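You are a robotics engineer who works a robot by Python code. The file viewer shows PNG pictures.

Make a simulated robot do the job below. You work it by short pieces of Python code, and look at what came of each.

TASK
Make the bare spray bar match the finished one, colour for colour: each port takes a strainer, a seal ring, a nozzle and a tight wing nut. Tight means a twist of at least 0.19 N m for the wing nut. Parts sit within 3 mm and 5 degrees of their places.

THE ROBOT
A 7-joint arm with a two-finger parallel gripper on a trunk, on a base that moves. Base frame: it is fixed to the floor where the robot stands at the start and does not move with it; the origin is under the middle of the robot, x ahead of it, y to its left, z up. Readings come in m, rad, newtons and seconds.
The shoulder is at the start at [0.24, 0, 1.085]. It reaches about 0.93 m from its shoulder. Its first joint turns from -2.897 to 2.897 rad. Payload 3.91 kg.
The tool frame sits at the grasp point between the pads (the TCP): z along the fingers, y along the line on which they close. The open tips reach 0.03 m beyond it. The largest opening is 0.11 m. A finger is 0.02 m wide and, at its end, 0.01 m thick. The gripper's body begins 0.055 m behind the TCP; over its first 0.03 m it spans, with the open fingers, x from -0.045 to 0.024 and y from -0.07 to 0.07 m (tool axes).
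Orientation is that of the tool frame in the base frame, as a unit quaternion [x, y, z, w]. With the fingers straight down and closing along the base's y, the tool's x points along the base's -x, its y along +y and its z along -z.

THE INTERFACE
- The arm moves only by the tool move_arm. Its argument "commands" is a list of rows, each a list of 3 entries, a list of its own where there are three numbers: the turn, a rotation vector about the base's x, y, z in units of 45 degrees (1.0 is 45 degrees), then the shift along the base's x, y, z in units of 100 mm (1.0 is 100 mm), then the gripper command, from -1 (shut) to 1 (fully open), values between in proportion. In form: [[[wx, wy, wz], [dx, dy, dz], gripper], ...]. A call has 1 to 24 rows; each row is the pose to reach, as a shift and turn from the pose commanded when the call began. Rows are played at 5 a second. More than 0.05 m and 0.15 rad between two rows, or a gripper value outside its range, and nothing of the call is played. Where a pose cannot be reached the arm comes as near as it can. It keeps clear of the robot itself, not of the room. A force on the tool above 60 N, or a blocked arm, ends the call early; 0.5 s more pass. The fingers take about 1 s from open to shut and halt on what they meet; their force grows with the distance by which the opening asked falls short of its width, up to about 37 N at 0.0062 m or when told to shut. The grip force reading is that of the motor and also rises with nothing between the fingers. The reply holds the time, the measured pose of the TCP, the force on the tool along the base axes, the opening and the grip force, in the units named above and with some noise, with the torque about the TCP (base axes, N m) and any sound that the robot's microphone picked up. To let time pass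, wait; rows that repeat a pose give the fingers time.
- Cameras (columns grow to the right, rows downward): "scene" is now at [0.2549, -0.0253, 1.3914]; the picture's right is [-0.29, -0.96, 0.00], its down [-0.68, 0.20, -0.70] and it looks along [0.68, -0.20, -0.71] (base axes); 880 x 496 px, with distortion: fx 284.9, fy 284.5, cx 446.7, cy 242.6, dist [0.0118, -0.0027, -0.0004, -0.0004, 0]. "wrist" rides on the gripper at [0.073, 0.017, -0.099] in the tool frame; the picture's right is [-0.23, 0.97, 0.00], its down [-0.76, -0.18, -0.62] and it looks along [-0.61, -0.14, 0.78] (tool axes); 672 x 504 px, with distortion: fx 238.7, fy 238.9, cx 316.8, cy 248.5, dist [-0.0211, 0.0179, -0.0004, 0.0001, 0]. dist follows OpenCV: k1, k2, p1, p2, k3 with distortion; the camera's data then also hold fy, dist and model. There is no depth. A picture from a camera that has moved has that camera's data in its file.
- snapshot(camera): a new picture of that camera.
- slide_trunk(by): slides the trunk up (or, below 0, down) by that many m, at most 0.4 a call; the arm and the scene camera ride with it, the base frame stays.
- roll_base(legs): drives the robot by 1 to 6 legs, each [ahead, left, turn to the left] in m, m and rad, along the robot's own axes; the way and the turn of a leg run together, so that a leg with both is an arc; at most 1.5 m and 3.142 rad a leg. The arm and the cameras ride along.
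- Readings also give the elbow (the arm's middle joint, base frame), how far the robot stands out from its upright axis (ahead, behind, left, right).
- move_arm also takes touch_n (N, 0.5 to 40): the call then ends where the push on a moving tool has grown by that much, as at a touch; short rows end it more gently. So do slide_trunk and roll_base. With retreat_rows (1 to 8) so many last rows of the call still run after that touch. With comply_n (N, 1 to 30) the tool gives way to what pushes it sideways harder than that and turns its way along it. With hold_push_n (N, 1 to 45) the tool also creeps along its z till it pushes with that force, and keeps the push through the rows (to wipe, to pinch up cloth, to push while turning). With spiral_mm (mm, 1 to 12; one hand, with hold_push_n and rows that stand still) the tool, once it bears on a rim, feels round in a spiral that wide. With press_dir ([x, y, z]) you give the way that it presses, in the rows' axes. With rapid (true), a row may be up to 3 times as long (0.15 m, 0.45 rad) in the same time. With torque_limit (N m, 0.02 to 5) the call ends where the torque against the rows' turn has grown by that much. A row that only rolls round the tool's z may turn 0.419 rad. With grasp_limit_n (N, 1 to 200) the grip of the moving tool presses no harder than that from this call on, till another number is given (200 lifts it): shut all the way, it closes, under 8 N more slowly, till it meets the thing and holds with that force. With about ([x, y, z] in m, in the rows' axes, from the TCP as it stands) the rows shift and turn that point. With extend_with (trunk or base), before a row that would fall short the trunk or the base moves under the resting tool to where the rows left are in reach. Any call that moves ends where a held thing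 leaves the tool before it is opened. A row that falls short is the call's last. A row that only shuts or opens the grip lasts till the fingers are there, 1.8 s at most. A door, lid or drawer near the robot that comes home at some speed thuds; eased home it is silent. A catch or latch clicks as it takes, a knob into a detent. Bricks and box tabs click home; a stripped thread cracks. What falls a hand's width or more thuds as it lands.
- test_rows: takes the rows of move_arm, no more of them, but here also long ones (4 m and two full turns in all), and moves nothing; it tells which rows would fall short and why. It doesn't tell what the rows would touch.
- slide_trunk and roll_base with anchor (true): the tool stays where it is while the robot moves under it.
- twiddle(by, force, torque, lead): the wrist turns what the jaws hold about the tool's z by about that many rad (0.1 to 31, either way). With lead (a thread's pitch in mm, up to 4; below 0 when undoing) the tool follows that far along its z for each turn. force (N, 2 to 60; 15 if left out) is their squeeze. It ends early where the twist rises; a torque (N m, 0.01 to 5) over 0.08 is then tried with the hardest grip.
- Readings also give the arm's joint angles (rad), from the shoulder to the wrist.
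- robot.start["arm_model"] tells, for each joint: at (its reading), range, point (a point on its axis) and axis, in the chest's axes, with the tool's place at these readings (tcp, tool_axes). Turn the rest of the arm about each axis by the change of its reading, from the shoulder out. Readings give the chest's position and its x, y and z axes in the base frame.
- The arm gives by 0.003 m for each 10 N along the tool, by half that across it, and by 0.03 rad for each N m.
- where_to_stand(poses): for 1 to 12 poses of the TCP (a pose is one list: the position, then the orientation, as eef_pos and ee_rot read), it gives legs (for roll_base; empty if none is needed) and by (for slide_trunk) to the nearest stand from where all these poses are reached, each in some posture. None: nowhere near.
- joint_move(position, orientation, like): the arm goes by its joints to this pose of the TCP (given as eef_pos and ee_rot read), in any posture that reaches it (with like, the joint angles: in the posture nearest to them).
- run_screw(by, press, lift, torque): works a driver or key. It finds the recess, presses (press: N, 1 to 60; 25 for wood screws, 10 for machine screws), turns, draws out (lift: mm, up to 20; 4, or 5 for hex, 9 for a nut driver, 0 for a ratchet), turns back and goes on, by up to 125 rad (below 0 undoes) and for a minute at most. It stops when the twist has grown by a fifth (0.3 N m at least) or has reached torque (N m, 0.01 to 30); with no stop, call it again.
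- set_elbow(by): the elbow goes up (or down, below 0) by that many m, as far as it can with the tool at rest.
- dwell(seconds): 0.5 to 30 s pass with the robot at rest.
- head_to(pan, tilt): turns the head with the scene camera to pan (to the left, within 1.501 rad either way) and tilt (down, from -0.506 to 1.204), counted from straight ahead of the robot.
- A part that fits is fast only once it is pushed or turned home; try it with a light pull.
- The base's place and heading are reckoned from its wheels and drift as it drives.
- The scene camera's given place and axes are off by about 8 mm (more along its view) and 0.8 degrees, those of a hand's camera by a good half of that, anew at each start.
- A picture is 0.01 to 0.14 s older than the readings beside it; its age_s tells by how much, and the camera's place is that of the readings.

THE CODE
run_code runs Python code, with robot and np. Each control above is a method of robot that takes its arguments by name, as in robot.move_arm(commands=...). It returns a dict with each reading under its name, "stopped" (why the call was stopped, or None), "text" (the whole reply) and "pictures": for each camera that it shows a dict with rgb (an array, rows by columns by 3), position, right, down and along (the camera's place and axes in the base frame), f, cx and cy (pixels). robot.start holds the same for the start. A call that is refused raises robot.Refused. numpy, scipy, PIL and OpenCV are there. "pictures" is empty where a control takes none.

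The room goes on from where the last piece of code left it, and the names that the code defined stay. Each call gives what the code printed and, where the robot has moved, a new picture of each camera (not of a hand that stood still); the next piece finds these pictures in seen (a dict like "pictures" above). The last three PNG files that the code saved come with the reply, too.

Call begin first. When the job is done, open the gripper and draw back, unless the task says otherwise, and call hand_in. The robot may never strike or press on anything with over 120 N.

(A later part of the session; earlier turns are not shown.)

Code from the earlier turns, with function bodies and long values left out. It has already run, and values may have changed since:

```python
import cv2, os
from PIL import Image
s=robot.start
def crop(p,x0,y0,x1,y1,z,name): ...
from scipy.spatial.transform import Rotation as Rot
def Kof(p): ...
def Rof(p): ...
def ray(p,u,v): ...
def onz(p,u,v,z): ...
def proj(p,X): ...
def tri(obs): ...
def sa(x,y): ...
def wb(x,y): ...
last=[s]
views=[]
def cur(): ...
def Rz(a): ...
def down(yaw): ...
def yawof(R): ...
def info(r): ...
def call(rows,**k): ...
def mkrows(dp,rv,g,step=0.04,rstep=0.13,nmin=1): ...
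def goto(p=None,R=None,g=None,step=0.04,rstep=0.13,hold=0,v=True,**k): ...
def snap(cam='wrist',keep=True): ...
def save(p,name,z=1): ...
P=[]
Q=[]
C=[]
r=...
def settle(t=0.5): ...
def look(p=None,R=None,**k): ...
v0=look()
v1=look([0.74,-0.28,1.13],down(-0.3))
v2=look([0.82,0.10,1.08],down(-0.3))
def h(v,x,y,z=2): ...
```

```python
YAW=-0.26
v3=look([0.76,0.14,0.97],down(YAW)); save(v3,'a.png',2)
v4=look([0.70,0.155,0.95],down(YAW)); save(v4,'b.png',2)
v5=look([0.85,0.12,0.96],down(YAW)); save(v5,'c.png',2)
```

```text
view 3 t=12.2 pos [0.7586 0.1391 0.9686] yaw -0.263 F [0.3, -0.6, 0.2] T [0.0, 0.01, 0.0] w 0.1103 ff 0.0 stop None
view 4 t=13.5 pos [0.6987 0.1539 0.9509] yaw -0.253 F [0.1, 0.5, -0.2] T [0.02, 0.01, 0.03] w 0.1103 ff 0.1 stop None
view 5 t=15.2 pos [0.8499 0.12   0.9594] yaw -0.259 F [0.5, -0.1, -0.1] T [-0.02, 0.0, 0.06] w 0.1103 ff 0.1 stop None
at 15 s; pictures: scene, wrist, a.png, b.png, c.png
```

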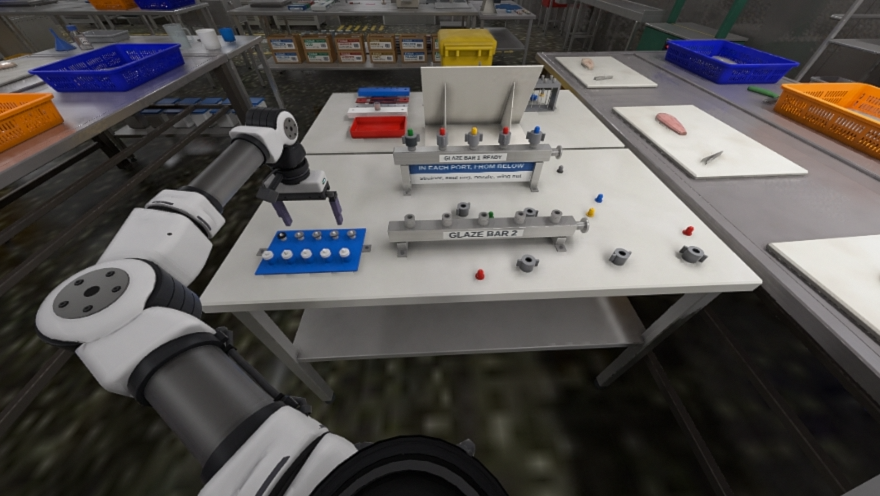

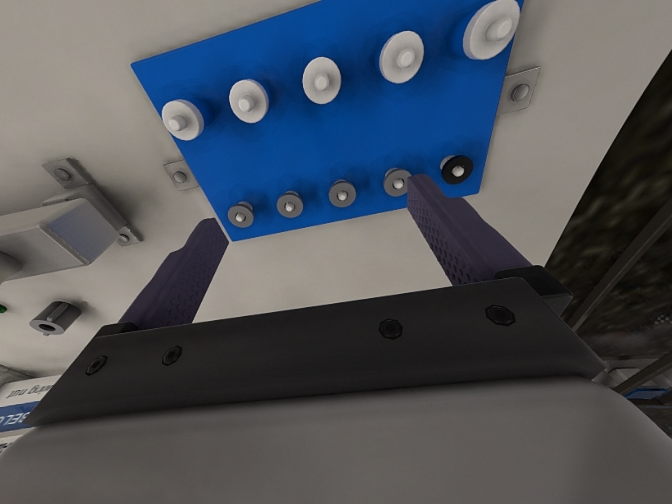

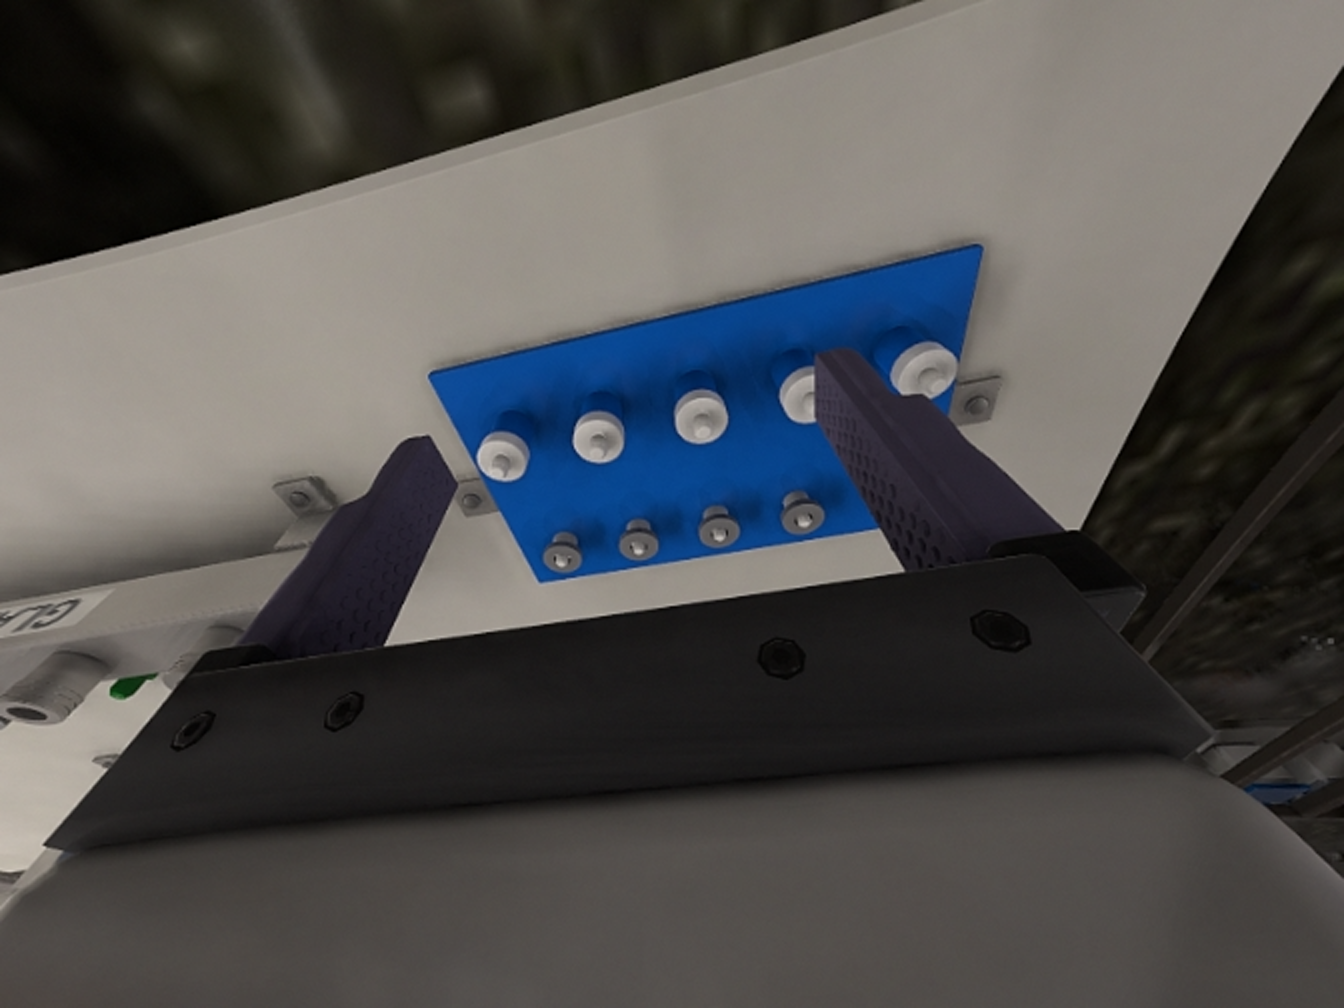

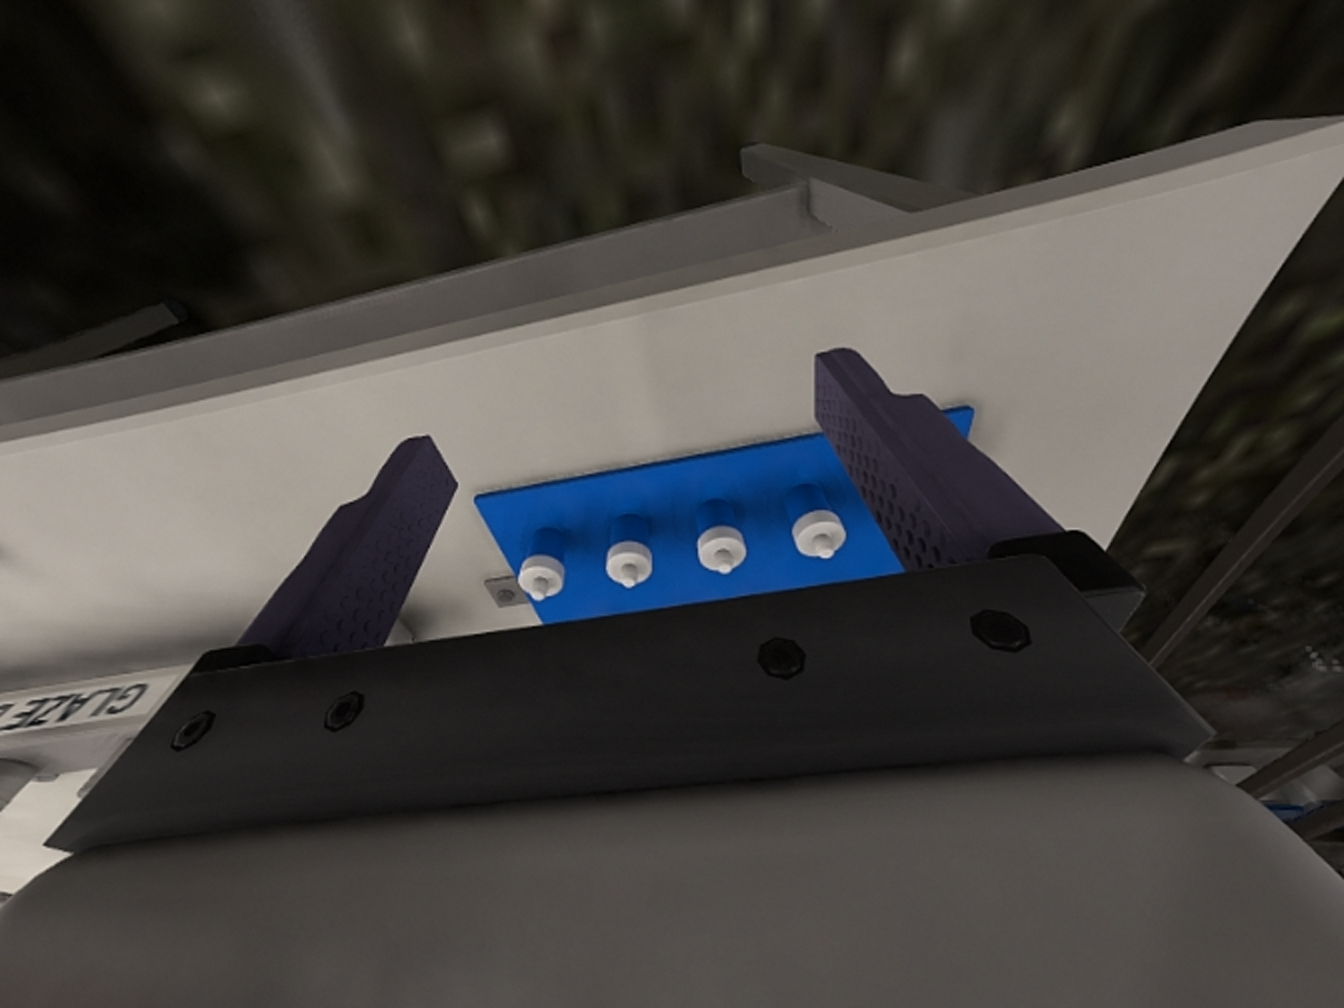

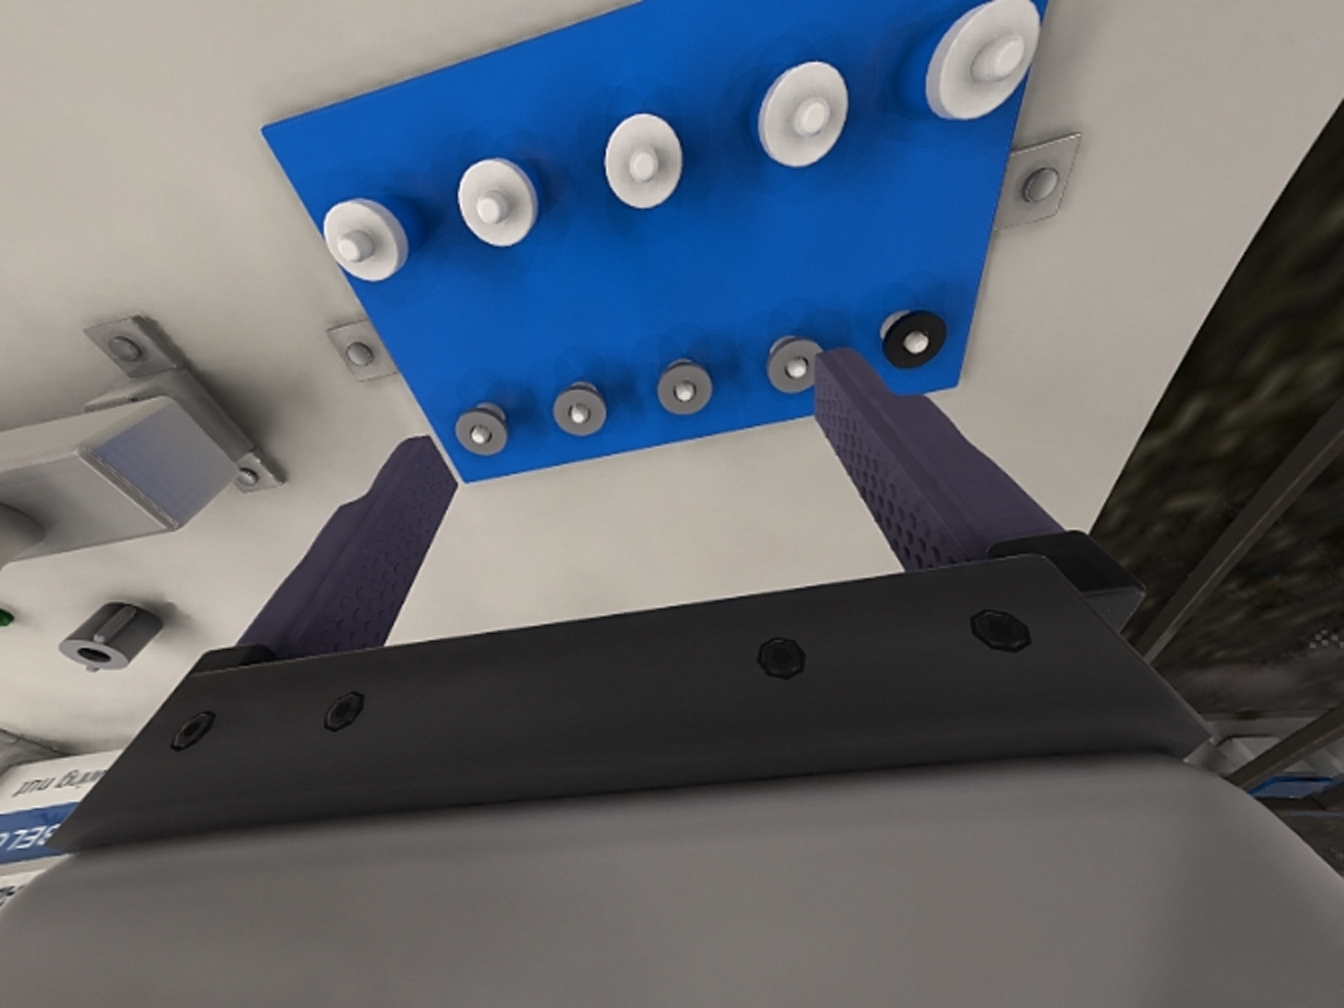

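```python
RC=np.array([0.83,0.135,0.87])
def viewpose(T,yaw,tx,ty,d,off=(0.005,0,0)):
    R=down(yaw)*Rot.from_rotvec([tx,ty,0])
    return np.array(T)-R.apply([off[0],off[1],d]),R
cal=[2,3,5]
ims=[]
for yaw,tx,ty,d in [(-1.0,0,0,0.16),(-0.26,0.35,0,0.17),(-0.26,-0.35,0,0.17),(-0.26,0,0.35,0.16),(-0.26,0,-0.3,0.17),(0.5,0,0,0.15),(1.3,0,0,0.16),(2.1,0,0,0.16),(2.88,0,0,0.15)]:
    p,R=viewpose(RC,yaw,tx,ty,d)
    v=look(p,R); cal.append(len(views)-1); ims.append(v['rgb']); print(p,v['j'])
M=np.vstack([np.hstack([i[:340] for i in ims[k:k+3]]) for k in (0,3,6)])
Image.fromarray(M).save('a.png')
```

```text
view 6 t=16.2 pos [0.8494 0.12   0.9623] yaw -0.295 F [-0.3, 0.0, 0.8] T [0.01, -0.01, 0.02] w 0.1103 ff 0.0 stop None
[0.8327 0.1308 1.03  ] [-0.82, 1.681, 1.487, 1.241, 1.496, 1.682, 3.007]
view 7 t=17.3 pos [0.8504 0.1208 0.9639] yaw -0.295 F [0.2, 0.4, 0.4] T [0.03, 0.02, 0.0] w 0.1103 ff 0.0 stop None
[0.8498 0.19   1.0297] [-0.812, 1.628, 1.398, 1.237, 1.576, 1.751, 3.005]
view 8 t=19.1 pos [0.8204 0.0777 1.03  ] yaw -0.260 F [-0.6, 0.9, -0.8] T [-0.02, -0.04, 0.01] w 0.1103 ff 0.1 stop None
[0.8198 0.0774 1.0297] [-0.78, 1.85, 1.501, 1.468, 1.616, 1.817, 2.744]
view 9 t=20.7 pos [0.8549 0.1002 1.0229] yaw -0.276 F [-0.5, -0.4, 0.3] T [0.01, 0.03, 0.0] w 0.1103 ff 0.0 stop None
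[0.8876 0.1197 1.0186] [-0.62, 1.791, 1.506, 1.03, 1.553, 1.943, 3.009]
view 10 t=22.4 pos [0.7864 0.1479 1.0327] yaw -0.258 F [-0.3, -0.5, 0.1] T [-0.01, 0.0, -0.03] w 0.1103 ff 0.0 stop None
[0.7861 0.1467 1.0339] [-1.155, 1.67, 1.279, 1.669, 1.517, 1.562, 2.864]
view 11 t=24.8 pos [0.8333 0.1376 1.0223] yaw 0.501 F [0.4, -0.4, 0.5] T [0.03, 0.0, 0.01] w 0.1103 ff 0.1 stop None
[0.8344 0.1374 1.02  ] [-0.86, 1.761, 1.428, 1.243, 1.438, 1.765, 2.232]
view 12 t=27.0 pos [0.8322 0.1381 1.03  ] yaw 1.300 F [0.0, -0.6, -0.1] T [0.0, 0.03, -0.03] w 0.1103 ff 0.0 stop None
[0.8313 0.1398 1.03  ] [-0.867, 1.792, 1.45, 1.237, 1.396, 1.752, 1.445]
view 13 t=29.3 pos [0.8274 0.1408 1.0296] yaw 2.094 F [0.5, 0.0, 0.1] T [-0.03, 0.03, -0.01] w 0.1103 ff 0.0 stop None
[0.8275 0.1393 1.03  ] [-0.888, 1.819, 1.485, 1.26, 1.353, 1.723, 0.646]
view 14 t=31.6 pos [0.8255 0.1355 1.0196] yaw 2.883 F [0.8, 0.3, -0.4] T [-0.01, -0.02, 0.01] w 0.1103 ff 0.0 stop None
[0.8252 0.1363 1.02  ] [-0.895, 1.843, 1.538, 1.286, 1.314, 1.676, -0.15]
at 32 s; pictures: scene, wrist
```

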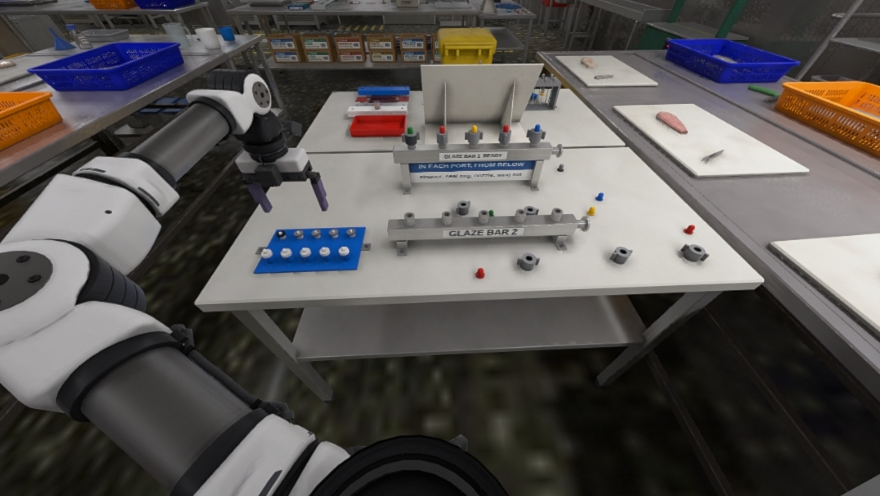

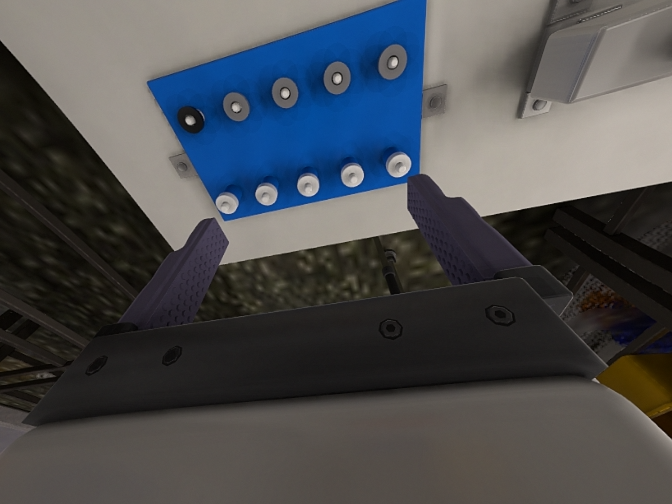

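View /workdir/runs/start0/a.png

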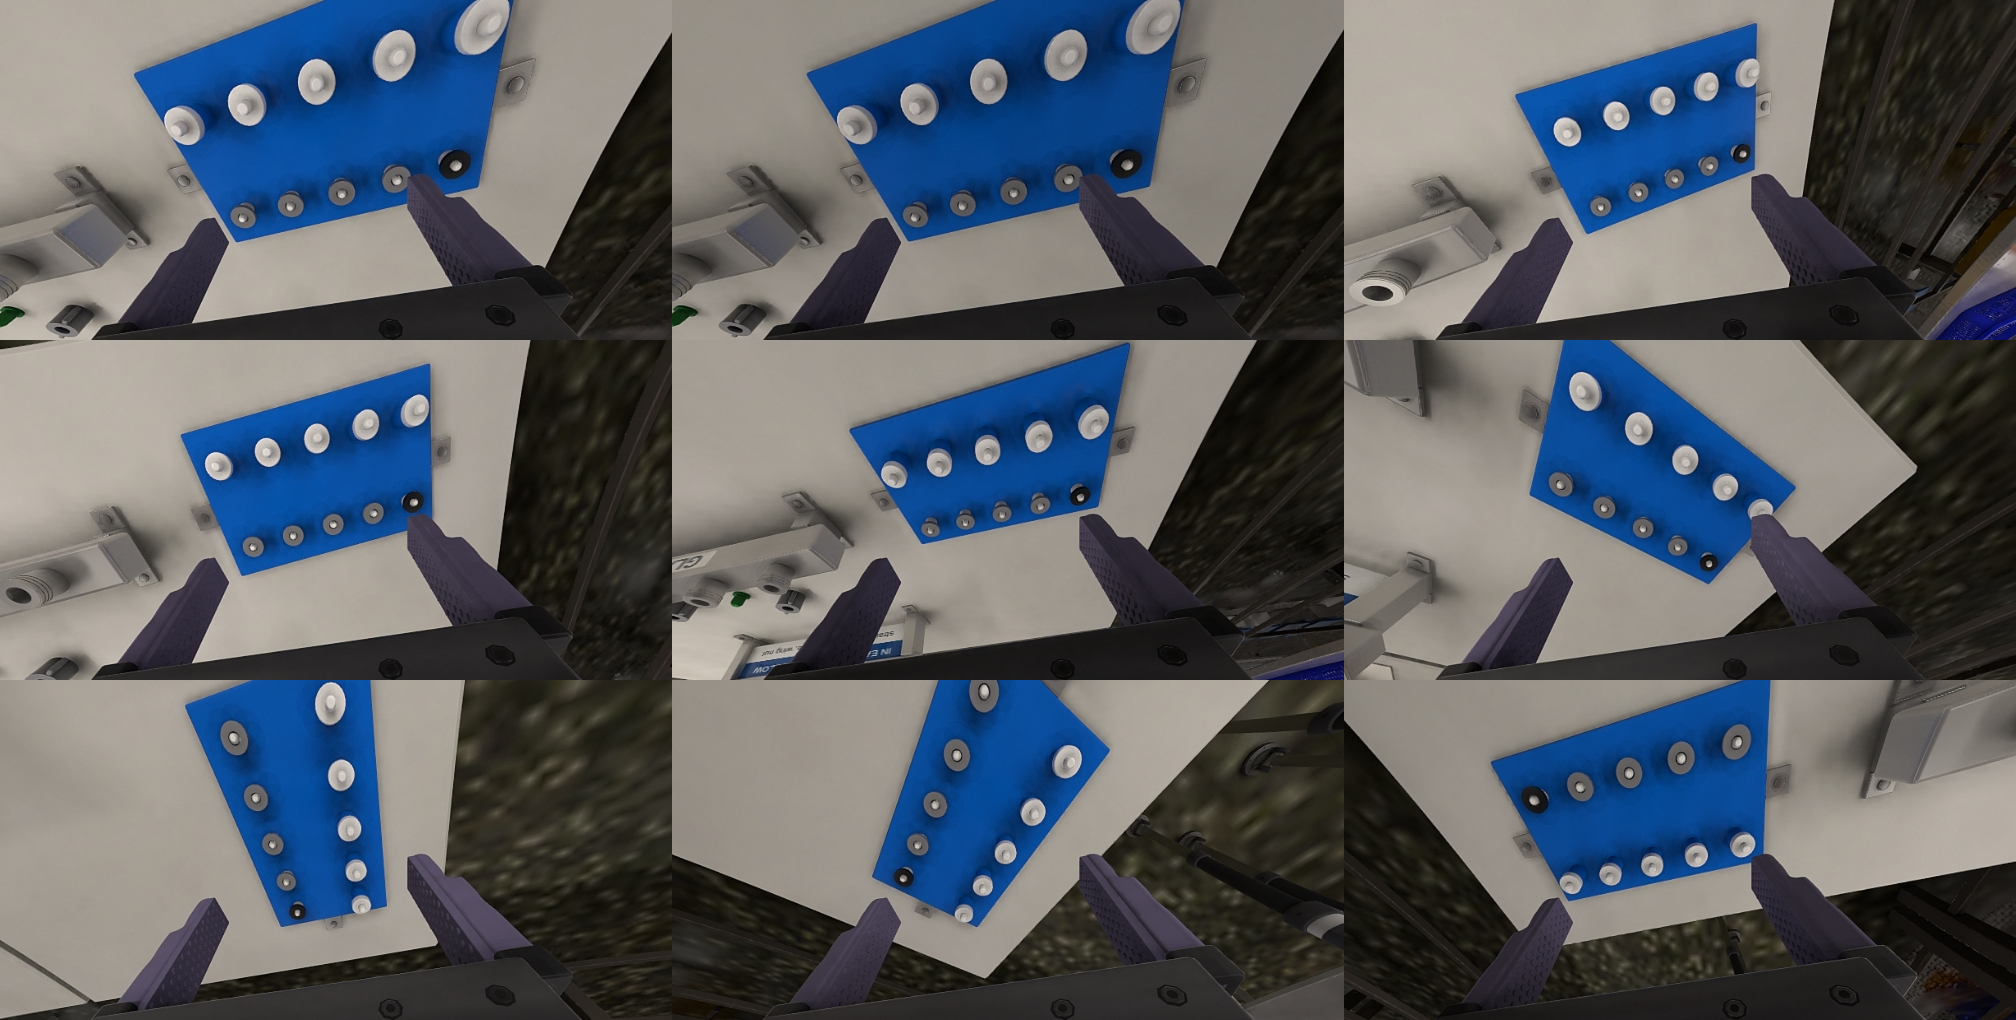

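```python
from scipy.optimize import least_squares
from scipy.ndimage import map_coordinates, gaussian_filter
from scipy.spatial import ConvexHull
CAL=np.zeros(6)
def cam(p,c=None):
    c=CAL if c is None else c
    R=Rof(p); return np.array(p['position'])+R@c[:3], R@Rot.from_rotvec(c[3:6]).as_matrix()
def pj(p,X,c=None):
    o,R=cam(p,c); Xc=(np.atleast_2d(X)-o)@R
    x=Xc[:,0]/Xc[:,2];y=Xc[:,1]/Xc[:,2];k1,k2,p1,p2,k3=p['dist'];r2=x*x+y*y;f=1+k1*r2+k2*r2*r2
    return np.c_[p['f']*(x*f+2*p1*x*y+p2*(r2+2*x*x))+p['cx'],p['fy']*(y*f+p1*(r2+2*y*y)+2*p2*x*y)+p['cy']]
def ray(p,u,v):
    n=cv2.undistortPointsIter(np.array([[[u,v]]],float),Kof(p),np.array(p['dist'],float),None,None,(3,50,1e-9))[0,0]
    o,R=cam(p) if p['rgb'].shape[1]==672 else (np.array(p['position']),Rof(p))
    d=R@np.array([n[0],n[1],1.]); return o,d/np.linalg.norm(d)
# first: corner and blob centres by hand
cor={2:{0:(233,84),1:(281,201),2:(449.5,157.5),3:(462,0.5)},3:{0:(214,187),1:(269.5,291),3:(491,122)},5:{0:(131,64),1:(232,241),2:(479,192.5)},
8:{0:(171,95),1:(243.5,234),2:(411,168),3:(412.5,23)},9:{0:(181,95),1:(242,235.5),3:(430,23)},10:{0:(177,90),1:(249,204),2:(427,166),3:(458,3)},
11:{1:(186,154),2:(365,244),3:(452,148)},12:{1:(185,26),2:(281,247),3:(387,226)},13:{0:(438,70),2:(200,196),3:(305,247)},14:{2:(147,82),3:(223,221)}}
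def res(x):
    X=x[6:].reshape(4,3);out=[]
    for i,d in cor.items():
        for k,uv in d.items(): out+=list(pj(views[i],X[k],x[:6])[0]-uv)
    return np.r_[out,x[:3]/0.02,x[3:6]/0.03]
x0=np.r_[np.zeros(6),np.array([tri([(views[i],*d[k]) for i,d in cor.items() if k in d])[0] for k in range(4)]).ravel()]
f=least_squares(res,x0,x_scale=0.001);print(f.x[:6],f.x[6:].reshape(4,3),np.round(f.fun,1),sep='\n')
CAL=f.x[:6].copy();PC=f.x[6:].reshape(4,3)
```

```text
[ 0.0029  0.0013  0.0095  0.0008  0.0053 -0.0033]
[[0.7381 0.0472 0.8548]
 [0.8807 0.0103 0.8544]
 [0.9397 0.2397 0.8556]
 [0.7976 0.2762 0.856 ]]
[-1.3  0.6 -0.9 -0.2  0.1 -1.2 -0.2 -1.8 -0.4 -0.1 -0.4 -0.1 -0.8  1.1 -0.2 -0.2  0.3  0.  -0.4 -0.7  1.5  0.6  0.1  0.1  0.   1.5  0.5  1.8 -0.6 -0.5 -0.
  0.5  0.4 -0.2 -0.  -0.6  0.8 -0.3 -0.6  0.1  0.6 -0.5 -0.5  1.1  0.3  0.6 -0.  -0.4  1.  -0.4  0.3  0.2 -0.6  0.4 -0.9 -0.3  0.1  1.3 -0.2  0.5  0.3 -0.8
  1.4 -0.7  0.1  0.1  0.5  0.   0.2 -0.1]
at 32 s; pictures: none, as the robot has not moved
```

```python
print(last[0]['text']); print({k:v for k,v in seen['scene'].items() if k!='rgb'})
def bluish(p):
    im=p['rgb'].astype(float); return im
def edge_pts(img,uv,nrm,rng=3.0,sign=0,mins=8):
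    t=np.arange(-rng-1,rng+1.01,0.25)
    P=uv[:,None,:]+t[None,:,None]*nrm[:,None,:]
    prof=map_coordinates(img,[P[...,1],P[...,0]],order=3,mode='nearest')
    g=(prof[:,4:]-prof[:,:-4]); tt=t[2:-2]
    g=np.abs(g) if sign==0 else g*sign
    i=np.argmax(g[:,1:-1],1)+1; n=np.arange(len(uv))
    a,b,c=g[n,i-1],g[n,i],g[n,i+1]
    d=np.clip(0.5*(a-c)/(a-2*b+c-1e-9),-1,1)
    off=tt[i]+0.25*d
    H,Wd=img.shape
    ok=(b>mins)&(np.abs(off)<rng)&(uv[:,0]>5)&(uv[:,0]<Wd-6)&(uv[:,1]>5)&(uv[:,1]<H-6)
    return off,ok,b
TH=np.linspace(0,2*np.pi,48,endpoint=False)
def circ(x,y,z,r,th=TH): return np.c_[x+r*np.cos(th),y+r*np.sin(th),np.full(len(th),z)]
def cyl_sil(p,x,y,z0,z1,r,c=None,th=TH):
    # outline of an upright cylinder: near half from the bottom rim, far half from the top rim
    o,_=cam(p,c); d=np.array([x,y])-o[:2]; dn=np.linalg.norm(d)
    far=(np.cos(th)*d[0]+np.sin(th)*d[1])>-r
    X=circ(x,y,0,r,th); X[:,2]=np.where(far,z1,z0); return X
def norms(p,X,T,N,c=None):
    a=pj(p,X,c);t=pj(p,X+T*1e-4,c)-a;n=np.c_[t[:,1],-t[:,0]];n/=np.linalg.norm(n,axis=1)[:,None]
    o=pj(p,X+N*1e-4,c)-a; n*=np.sign((n*o).sum(1))[:,None]; return a,n
CT=np.c_[-np.sin(TH),np.cos(TH),0*TH];CN=np.c_[np.cos(TH),np.sin(TH),0*TH]
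ST=[];RG=[]
s5=[(355,240),(497,200),(643,161),(804,113),(985,55)];s10=[(222,134),(267,121),(315,108),(366,95),(421,81)]
for k in range(5):
    ST.append(tri([h(v5,*s5[k]),(views[10],*s10[k])])[0])
r5=[(481,432),(579,410),(684,388),(795,365),(915,340)];r14=[(393,62),(337,78),(285,92),(235,107),(190,120)]
for k in range(5): RG.append(tri([h(v5,*r5[k]),(views[14],*r14[k])])[0])
ST=np.array(ST);RG=np.array(RG);print(ST,RG,sep='\n')
def overlay(p,curves,box,z,name=None,cols=None):
    x0,y0,x1,y1=box; im=cv2.resize(p['rgb'][y0:y1,x0:x1],None,fx=z,fy=z,interpolation=cv2.INTER_CUBIC).copy()
    for i,X in enumerate(curves):
        for u,v in pj(p,X): cv2.circle(im,(int(round((u-x0+.5)*z-.5)),int(round((v-y0+.5)*z-.5))),1,(255,0,0) if cols is None else cols[i],-1)
    if name: Image.fromarray(im).save(name)
    return im
cv=[circ(*q[:2],0.886,0.011) for q in ST]+[circ(*q,0.009) for q in RG]
overlay(v5,cv,(140,0,540,240),3,'c1.png');overlay(v3,cv,(220,140,500,300),4,'c2.png')
```

```text
time_s: 31.6
eef_pos: [0.8255, 0.1355, 1.0196]
ee_rot: [0.992, -0.129, 0.001, 0.001]
contact_force: [0.8, 0.3, -0.4]
mean force: [0.01, 0.36, 0.22]
torque: [-0.01, -0.02, 0.01]
width: 0.1103
finger_force: 0.0
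joint angles: [-0.895, 1.843, 1.538, 1.286, 1.314, 1.676, -0.15]
elbow: [0.4834, 0.2461, 1.1776]
trunk travel left (down, up): [-0.593, 0.09]
robot x, y, heading: [0.0008, -0.0035, -0.002]
stands out: [0.919, 0.34, 0.34, 0.34]
chest position: [0.1391, -0.0009, 1.0794]
chest axes: [[1.0, 0.0, 0.0], [0.0, 1.0, 0.0], [0.0, 0.0, 1.0]]
head pan, tilt: [-0.29, 0.789]
{'position': array([ 0.2549, -0.0253,  1.3864]), 'right': array([-0.2859, -0.9583,  0.    ]), 'down': array([-0.6797,  0.2028, -0.7049]), 'along': array([ 0.6755, -0.2015, -0.7093]), 'f': 284.9, 'cx': 446.7, 'cy': 242.6, 'fy': 284.5, 'dist': array([ 0.0118, -0.0027, -0.0004, -0.0004,  0.    ]), 'model': 'radial', 'age_s': 0.035}
[[0.7772 0.0669 0.8863]
 [0.789  0.1094 0.8815]
 [0.801  0.1527 0.8794]
 [0.8116 0.1964 0.8825]
 [0.8219 0.2391 0.8853]]
[[0.8542 0.0474 0.8726]
 [0.8653 0.0907 0.8725]
 [0.8769 0.1336 0.8721]
 [0.8877 0.1768 0.874 ]
 [0.8989 0.2195 0.8741]]
at 32 s; pictures: c1.png, c2.png
```

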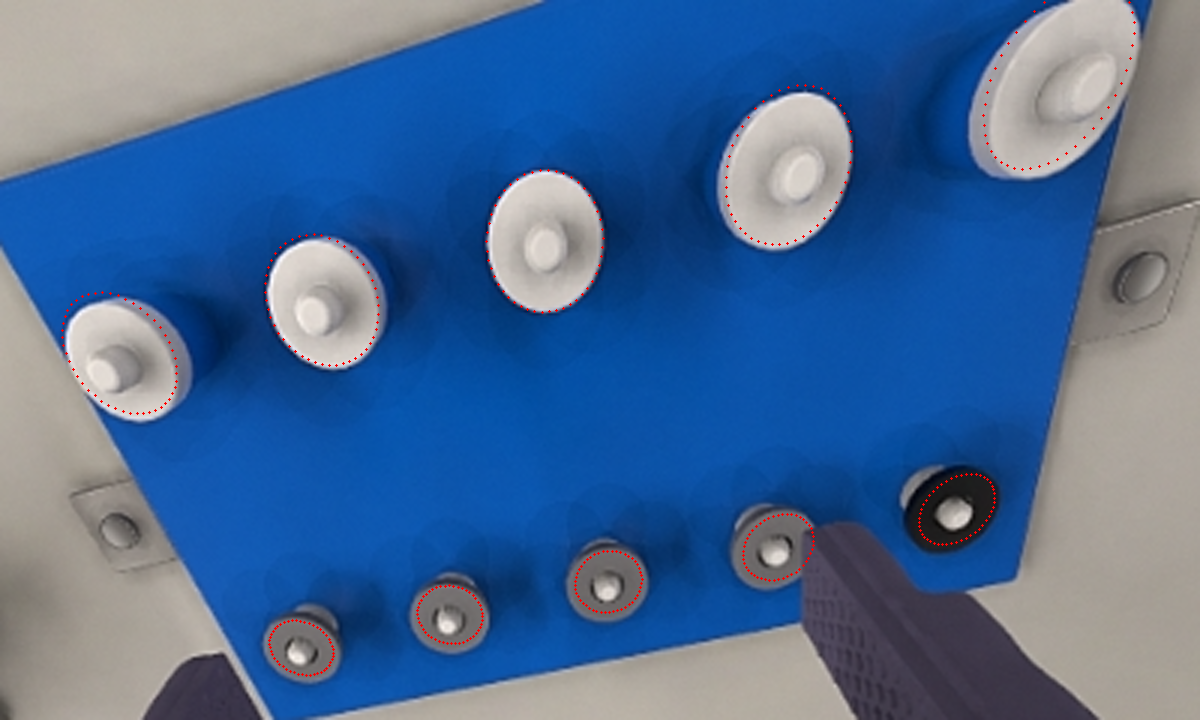

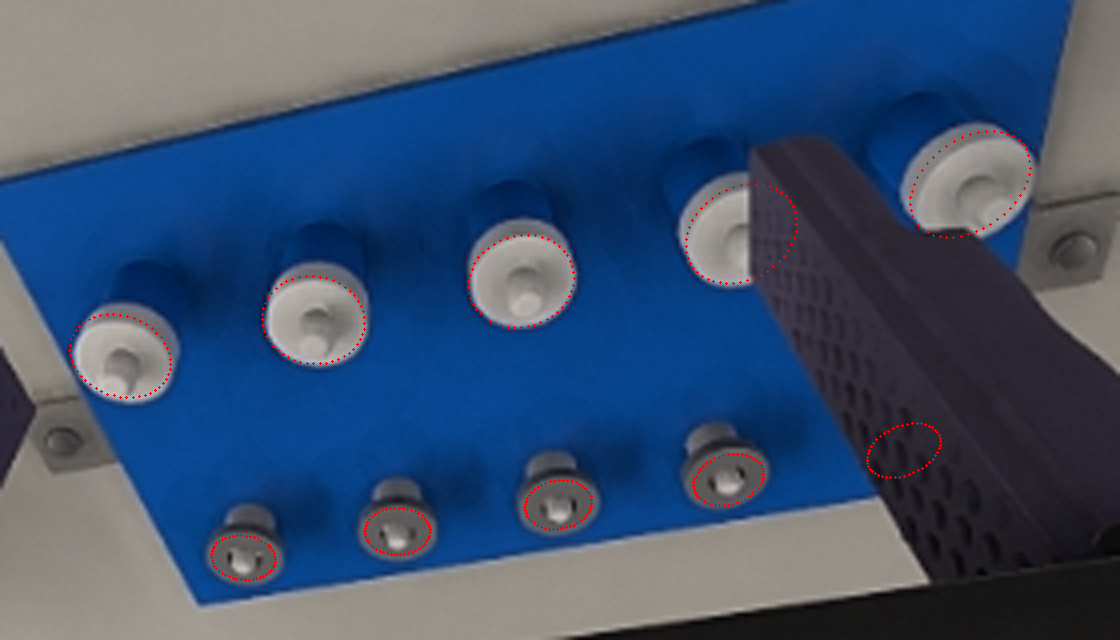

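```python
gm=np.zeros((504,672),np.uint8)
cv2.fillPoly(gm,[np.array([(0,504),(0,420),(95,325),(120,318),(165,252),(200,215),(218,215),(233,243),(200,320),(448,282),(403,210),(403,172),(430,170),(450,192),(466,193),(525,262),(550,262),(578,295),(610,370),(672,400),(672,504)])],1)
gm=cv2.dilate(gm,np.ones((7,7),np.uint8))
def free(uv,m=gm): 
    u=np.clip(uv[:,0].round().astype(int),0,671);v=np.clip(uv[:,1].round().astype(int),0,503);return m[v,u]==0
def plate_pts(p,q,c):
    cx,cy,a,hu,hv,z0,z1=q; U=np.array([np.cos(a),np.sin(a),0]);V=np.array([-np.sin(a),np.cos(a),0]);C=np.array([cx,cy,0]);o,_=cam(p,c)
    X=[];T=[];N=[];t=np.linspace(-.93,.93,24)
    for n,hn,tt,ht in[(U,hu,V,hv),(-U,hu,V,hv),(V,hv,U,hu),(-V,hv,U,hu)]:
        z=z0 if (o-C)@n>hn else z1
        X.append(C+n*hn+t[:,None]*ht*tt+[0,0,z]);T.append(np.tile(tt,(24,1)));N.append(np.tile(n,(24,1)))
    return np.vstack(X),np.vstack(T),np.vstack(N)
def model(p,x):
    c=x[:6];X,T,N=plate_pts(p,x[6:13],c);Xs=[X];Ts=[T];Ns=[N]
    for k in range(5): Xs.append(cyl_sil(p,*x[13+2*k:15+2*k],*x[23:26],c));Ts.append(CT);Ns.append(CN)
    for k in range(5): Xs.append(cyl_sil(p,*x[26+2*k:28+2*k],*x[36:39],c));Ts.append(CT);Ns.append(CN)
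    return np.vstack(Xs),np.vstack(Ts),np.vstack(Ns)
x=np.r_[CAL,PC[:,:2].mean(0),-0.253,0.0735,0.118,0.853,0.856,ST[:,:2].ravel(),0.879,0.885,0.011,RG[:,:2].ravel(),0.870,0.873,0.0105]
VI=[2,3,4,5,6,8,9,10,11,12,13,14]
for it,rng in enumerate([3.5,2.5,2,1.5]):
    ob={}
    for i in VI:
        p=views[i];X,T,N=model(p,x);uv,n=norms(p,X,T,N,x[:6])
        im=p['rgb'].astype(float); bl=np.clip((im[...,2]-im[...,0]),0,None)
        off=np.zeros(len(uv));ok=np.zeros(len(uv),bool)
        off[:96],ok[:96],_=edge_pts(im[...,0],uv[:96],n[:96],rng,1,25)
        off[96:],ok[96:],_=edge_pts(im[...,0],uv[96:],n[96:],rng,-1,20)
        po=uv+n*(off+2.5)[:,None]; isb=map_coordinates(bl,[po[:,1],po[:,0]],order=1)>30
        ok[96:]&=isb[96:]; ok&=free(uv); ok[96+240+192:]=False
        ob[i]=(uv+n*off[:,None],n,ok)
    def res(x,split=False):
        o=[((pj(views[i],model(views[i],x)[0],x[:6])-ob[i][0])*ob[i][1]).sum(1)[ob[i][2]] for i in VI]
        return o if split else np.r_[np.concatenate(o),(x[34:36]-RG[4,:2])*100]
    f=least_squares(res,x,x_scale=0.001,loss='soft_l1',f_scale=0.3,max_nfev=15);x=f.x
    print(it,x[:6],[round(float(np.sqrt(np.mean(r**2))),2) for r in res(x,True)])
print(x[6:13],x[13:23].reshape(5,2),x[23:26],x[26:36].reshape(5,2),x[36:39],sep='\n');xr=x.copy()
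```

```text
0 [ 0.0021 -0.0005  0.0085 -0.0053  0.0099 -0.0019] [0.91, 0.73, 0.67, 0.73, 1.03, 0.79, 0.43, 0.69, 0.65, 0.44, 0.62, 1.0]
1 [ 0.002  -0.0005  0.0083 -0.0055  0.0101 -0.0018] [0.88, 0.55, 0.65, 0.45, 0.97, 0.72, 0.45, 0.48, 0.48, 0.44, 0.63, 0.68]
2 [ 0.002  -0.0005  0.0085 -0.0054  0.0101 -0.0017] [0.88, 0.53, 0.68, 0.4, 0.88, 0.69, 0.46, 0.49, 0.47, 0.36, 0.56, 0.62]
3 [ 0.0021 -0.0006  0.0086 -0.0055  0.0098 -0.0014] [0.85, 0.5, 0.7, 0.35, 0.81, 0.65, 0.43, 0.51, 0.45, 0.33, 0.4, 0.61]
[ 0.8389  0.1439 -0.2533  0.0745  0.1195  0.8529  0.8542]
[[0.7779 0.0668]
 [0.7891 0.11  ]
 [0.8004 0.1532]
 [0.8116 0.1965]
 [0.823  0.2399]]
[0.878  0.8862 0.0108]
[[0.8547 0.047 ]
 [0.866  0.0902]
 [0.8773 0.1334]
 [0.8885 0.1765]
 [0.8989 0.2195]]
[0.8716 0.872  0.011 ]
at 32 s; pictures: none, as the robot has not moved
```

```python
for i in VI:
    p=views[i]
    def r1(d): 
        c=x[:6]+d
        return ((pj(p,model(p,x)[0],c)-ob[i][0])*ob[i][1]).sum(1)[ob[i][2]]
    f=least_squares(r1,np.zeros(6),x_scale=0.001,loss='soft_l1',f_scale=0.3)
    o0,Ra=cam(p,x[:6]);o1,Rb=cam(p,x[:6]+f.x)
    # apparent shift of rack centre in base frame
    Xc=(RC-o1)@Rb; sh=o0+Ra@Xc-RC
    print(i,'rms %.2f'%np.sqrt(np.mean(f.fun**2)),'dpos mm',(o1-o0)*1e3,'drot mrad',Rot.from_matrix(Rb@Ra.T).as_rotvec()*1e3,'shift',sh*1e3, p['age_s'])
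```

```text
2 rms 0.21 dpos mm [-0.8819  0.0475  0.2856] drot mrad [-1.185   1.3469  0.0972] shift [ 1.2892  0.3044 -0.1968] 0.031
3 rms 0.27 dpos mm [ 0.4488  0.1914 -0.7129] drot mrad [-2.8178  1.551  -1.5863] shift [-0.092   0.5554  0.8093] 0.055
4 rms 0.41 dpos mm [ 0.2258  0.2254 -1.1988] drot mrad [-4.0372 -5.4779  1.0004] shift [-1.221   0.2766 -0.0681] 0.026
5 rms 0.22 dpos mm [ 0.4063  0.6694 -0.3569] drot mrad [-3.4713  1.039  -0.948 ] shift [-0.2005 -0.005   0.3315] 0.033
6 rms 0.25 dpos mm [-0.384   0.2196  0.633 ] drot mrad [-2.6078  2.0345 -0.9622] shift [ 0.7803  0.2993 -0.6099] 0.037
8 rms 0.20 dpos mm [0.9876 1.1503 0.0316] drot mrad [-2.8636  0.8822 -1.4268] shift [-0.8414 -0.3167  0.1904] 0.031
9 rms 0.22 dpos mm [0.844  0.8629 1.3125] drot mrad [-2.6234  2.9958  0.6727] shift [-0.0613 -0.2041 -1.1936] 0.054
10 rms 0.19 dpos mm [-0.3758  0.5853  0.9494] drot mrad [-0.3119  1.8862 -0.7942] shift [ 0.8528 -0.4118 -0.7247] 0.027
11 rms 0.19 dpos mm [-0.6329 -0.0718  0.6716] drot mrad [ 0.0547 -3.5543  1.3981] shift [-0.2076 -0.0326 -0.9039] 0.036
12 rms 0.22 dpos mm [-1.2381 -0.6808 -0.7844] drot mrad [ 3.9968 -4.5414 -1.3577] shift [ 0.0237 -0.2725  0.3982] 0.029
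13 rms 0.25 dpos mm [-1.179 -2.255 -0.87 ] drot mrad [ 9.8756 -3.6685 -1.5186] shift [ 0.1641 -0.2391  0.2949] 0.037
14 rms 0.18 dpos mm [ 0.2321 -3.1942 -1.5127] drot mrad [10.489   0.646  -2.4595] shift [-0.1649  0.5312  1.1   ] 0.046
at 32 s; pictures: none, as the robot has not moved
```

```python
AM=s['arm_model']
def fk(j,chest=(0.1394,-0.0002,1.0847)):
    R=np.eye(3);t=np.zeros(3);ax=[];pt=[]
    for k in range(7):
        a=np.array(AM['axis'][k]);a=a/np.linalg.norm(a);p=np.array(AM['point'][k])
        ax.append(R@a);pt.append(R@p+t+chest)
        Rk=Rot.from_rotvec(a*(j[k]-AM['at'][k])).as_matrix()
        t=t+R@(p-Rk@p);R=R@Rk
    return R@np.array(AM['tcp'])+t+chest,R@np.array(AM['tool_axes']).T,np.array(ax),np.array(pt)
for i in range(len(views)):
    p=views[i];t,R,ax,pt=fk(p['j']);p['ax']=ax;p['pt']=pt+[0,0,p['tcp'][2]-t[2]]
    print(i,(p['tcp']-t)*1e3,(Rot.from_quat(p['q'])*Rot.from_matrix(R).inv()).as_rotvec()*1e3, 'camtool',Rot.from_quat(p['q']).inv().apply(p['position']-p['tcp']))
def pmod(p,e):
    q=dict(p);w=(p['ax']*e[:7,None]).sum(0);dv=(np.cross(p['ax'],p['position']-p['pt'])*e[:7,None]).sum(0)
    q['position']=p['position']+dv;Rw=Rot.from_rotvec(w)
    for k in('right','down','along'):q[k]=Rw.apply(p[k])
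    q['f']=p['f']*(1+e[7]);q['fy']=p['fy']*(1+e[7]);q['cx']=p['cx']+e[8]*240;q['cy']=p['cy']+e[9]*240;q['dist']=p['dist']+np.array([e[10],0,0,0,0]);return q
for name,sg in[('joints',[.01]*7+[1e-6]*4),('intr',[1e-6]*7+[.01]*4),('both',[.01]*11)]:
    def res2(y,split=False):
        o=[]
        for i in VI:
            q=pmod(views[i],y[39:]);o.append(((pj(q,model(q,y)[0],y[:6])-ob[i][0])*ob[i][1]).sum(1)[ob[i][2]])
        return o if split else np.r_[np.concatenate(o),(y[34:36]-RG[4,:2])*100,y[39:]/np.array(sg)*3]
    f=least_squares(res2,np.r_[xr,np.zeros(11)],x_scale=0.001,loss='soft_l1',f_scale=0.3,max_nfev=12)
    print(name,f.cost,f.x[:6],f.x[39:],[round(float(np.sqrt(np.mean(r**2))),2) for r in res2(f.x,True)],f.x[23:26])
```

```text
0 [ 1.106   1.1033 -0.1926] [ 1.9634 -2.167   1.7338] camtool [ 0.0728  0.0164 -0.0973]
1 [0.2125 1.0233 0.315 ] [-0.7177  1.1843  2.4203] camtool [ 0.0722  0.0169 -0.0975]
2 [ 1.3753  0.2836 -0.3747] [0.1635 1.4853 0.1889] camtool [ 0.0728  0.0164 -0.0971]
3 [ 0.8873 -0.2163 -0.3545] [ 1.6091 -1.149  -3.0734] camtool [ 0.0732  0.017  -0.0998]
4 [ 0.0829 -1.0863  0.1191] [-0.1926 -0.2982 -0.9332] camtool [ 0.0731  0.0178 -0.0984]
5 [-0.0219  0.4297  0.6363] [ 0.521  -0.098   1.9258] camtool [ 0.0731  0.0168 -0.0983]
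6 [ 0.0694 -0.5478 -3.7076] [-1.8056  0.2333 -0.055 ] camtool [ 0.0731  0.0182 -0.0983]
7 [ 1.5644 -0.699  -7.3905] [-2.5022 -1.2753 -2.5909] camtool [ 0.073   0.016  -0.0975]
8 [ 1.2733 -0.343  -7.0139] [1.0436 0.7129 0.3155] camtool [ 0.0746  0.0165 -0.0979]
9 [ 0.2788 -0.554  -9.1449] [ 0.2051  1.4428 -0.3856] camtool [ 0.0728  0.0167 -0.0973]
10 [ 1.2517  0.8577 -5.206 ] [ 1.4338 -0.7367  1.5607] camtool [ 0.0727  0.016  -0.0978]
11 [ 0.043   0.8877 -4.5707] [-0.7756 -1.6346  0.6194] camtool [ 0.0734  0.0161 -0.0968]
12 [ 0.5693 -0.3973 -4.5637] [-0.042  -0.7743  2.9054] camtool [ 0.0732  0.0175 -0.0978]
13 [ 0.9434  0.1758 -4.2543] [-0.4458  1.6211 -1.2788] camtool [ 0.0737  0.0184 -0.098 ]
14 [ 0.9097 -1.1862 -4.8081] [ 1.3358 -2.4143  0.6456] camtool [ 0.0726  0.0172 -0.0993]
joints 394.05416120115484 [ 0.0032 -0.0017  0.0076 -0.0121  0.0063 -0.0053] [ 0.     -0.0056  0.0018  0.0025  0.0041  0.0083 -0.0006  0.      0.     -0.      0.    ] [0.79, 0.5, 0.61, 0.26, 0.9, 0.4, 0.34, 0.48, 0.57, 0.3, 0.31, 0.61] [0.8762 0.8842 0.0108]
intr 433.1193385092608 [ 0.0021 -0.0009  0.0095  0.0023  0.0089 -0.0018] [-0.      0.      0.      0.      0.      0.     -0.     -0.005  -0.001  -0.0105  0.0062] [0.82, 0.54, 0.62, 0.26, 0.85, 0.71, 0.4, 0.41, 0.45, 0.33, 0.38, 0.62] [0.8782 0.8863 0.0108]
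both 391.88081501797353 [ 0.0033 -0.0017  0.007  -0.0111  0.008  -0.006 ] [ 0.0001 -0.0066  0.0013  0.0035  0.0045  0.0098 -0.0005  0.0034  0.0021 -0.0009  0.0025] [0.77, 0.48, 0.6, 0.29, 0.89, 0.37, 0.36, 0.49, 0.59, 0.29, 0.31, 0.61] [0.876  0.8841 0.0108]
at 32 s; pictures: none, as the robot has not moved
```

```python
CAL=xr[:6].copy()
def rackfit(p,x=None,full=False):
    x=xr if x is None else x
    d=np.zeros(6)
    for rng in(3,1.5):
        X,T,N=model(p,x);uv,n=norms(p,X,T,N,x[:6]+d)
        im=p['rgb'].astype(float); bl=np.clip((im[...,2]-im[...,0]),0,None)
        off=np.zeros(len(uv));ok=np.zeros(len(uv),bool)
        off[:96],ok[:96],_=edge_pts(im[...,0],uv[:96],n[:96],rng,1,25)
        off[96:],ok[96:],_=edge_pts(im[...,0],uv[96:],n[96:],rng,-1,20)
        po=uv+n*(off+2.5)[:,None]; isb=map_coordinates(bl,[po[:,1],po[:,0]],order=1)>30
        ok[96:]&=isb[96:]; ok&=free(uv); ok[96+240+192:]=False
        ob_=uv+n*off[:,None]
        f=least_squares(lambda d:((pj(p,X,x[:6]+d)-ob_)*n).sum(1)[ok],d,x_scale=0.001,loss='soft_l1',f_scale=0.3);d=f.x
    return cam(p,x[:6]+d)
goto([0.83,0.15,0.99],down(1.31))
acc=np.zeros(3);rec=[]
for d in [(0,0,0),(0,0,0),(1,0,0),(1,0,0),(1,0,0),(-1,0,0),(0,1,0),(0,1,0),(0,-1,0),(0,0,-1),(0,0,-1),(0,0,20),(0,0,-20),(10,0,0),(-10,0,0)]:
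    d=np.array(d)*1e-3;acc+=d
    r=call([[[0,0,0],list(d*10),1.0]]*2); a=np.array(r['eef_pos']);r=settle();b=np.array(r['eef_pos']);p=snap(keep=False)
    o,R=rackfit(p);o0,Ra=cam(p)
    off=Ra.T@(b-o0) if not rec else off
    rec.append(np.r_[a-acc,b-acc,o0+Ra@off-acc,o+R@off-acc])
rec=np.array(rec);print(np.round((rec-np.tile([0.83,0.15,0.99],4))*1e3,2))
```

```text
t=34.7 pos [0.8312 0.151  0.9891] yaw 1.310 F [-0.4, -0.7, -0.8] T [-0.03, 0.03, 0.02] w 0.1103 ff 0.0 stop None
[[ 1.2   1.   -1.    1.2   1.   -0.9   1.2   1.   -0.9   0.12  0.32 -0.59]
 [ 1.2   1.   -0.9   1.2   1.   -0.9   1.19  1.   -0.91  0.09  0.3  -0.62]
 [ 0.2   1.   -0.9   0.2   1.   -0.9   0.19  1.   -0.9  -0.89  0.31 -0.63]
 [-1.2  -0.2  -0.7  -1.2  -0.3  -0.7   1.4   0.33 -1.05 -0.42 -0.05 -0.57]
 [ 0.3   1.   -0.2   0.2   0.8  -0.4   1.15  0.73 -0.67 -0.16  0.61 -0.59]
 [-0.2   0.5   0.4  -0.2   0.5   0.5   0.72  1.   -2.   -0.18  0.85 -0.57]
 [-0.1  -0.4   0.4  -0.1  -0.4   0.4   0.71  0.01 -2.   -0.16 -0.13 -0.59]
 [-0.3   0.3   0.3  -0.4   0.2   0.2   2.48 -0.53 -0.83  0.11 -0.2  -0.61]
 [-0.4   1.2   0.2  -0.1   0.4  -0.7   1.54  1.68 -0.17  0.04  0.46 -0.68]
 [-0.2  -0.6  -0.3  -0.2  -0.6  -0.3   1.48  0.19  0.05 -0.13 -0.21 -0.65]
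 [-0.7   0.7   0.7  -0.7   0.7   0.7   1.67  1.28 -1.36  0.1   0.83 -0.66]
 [ 0.3  -0.8   0.3  -0.1  -0.6   0.4   0.53  0.04 -0.94 -0.24  0.16 -0.34]
 [-1.1   0.2  -0.5  -1.    0.3  -0.3   1.97  1.16  0.37 -0.5   0.17 -0.37]
 [ 0.8   0.9   0.    0.5   1.    0.1   1.12  0.88 -1.55 -0.43  0.38 -1.06]
 [-0.3  -1.6   0.5   0.1  -1.6   0.3   0.66  1.04 -0.98 -0.6  -0.31 -0.33]]
at 50 s; pictures: scene, wrist
```

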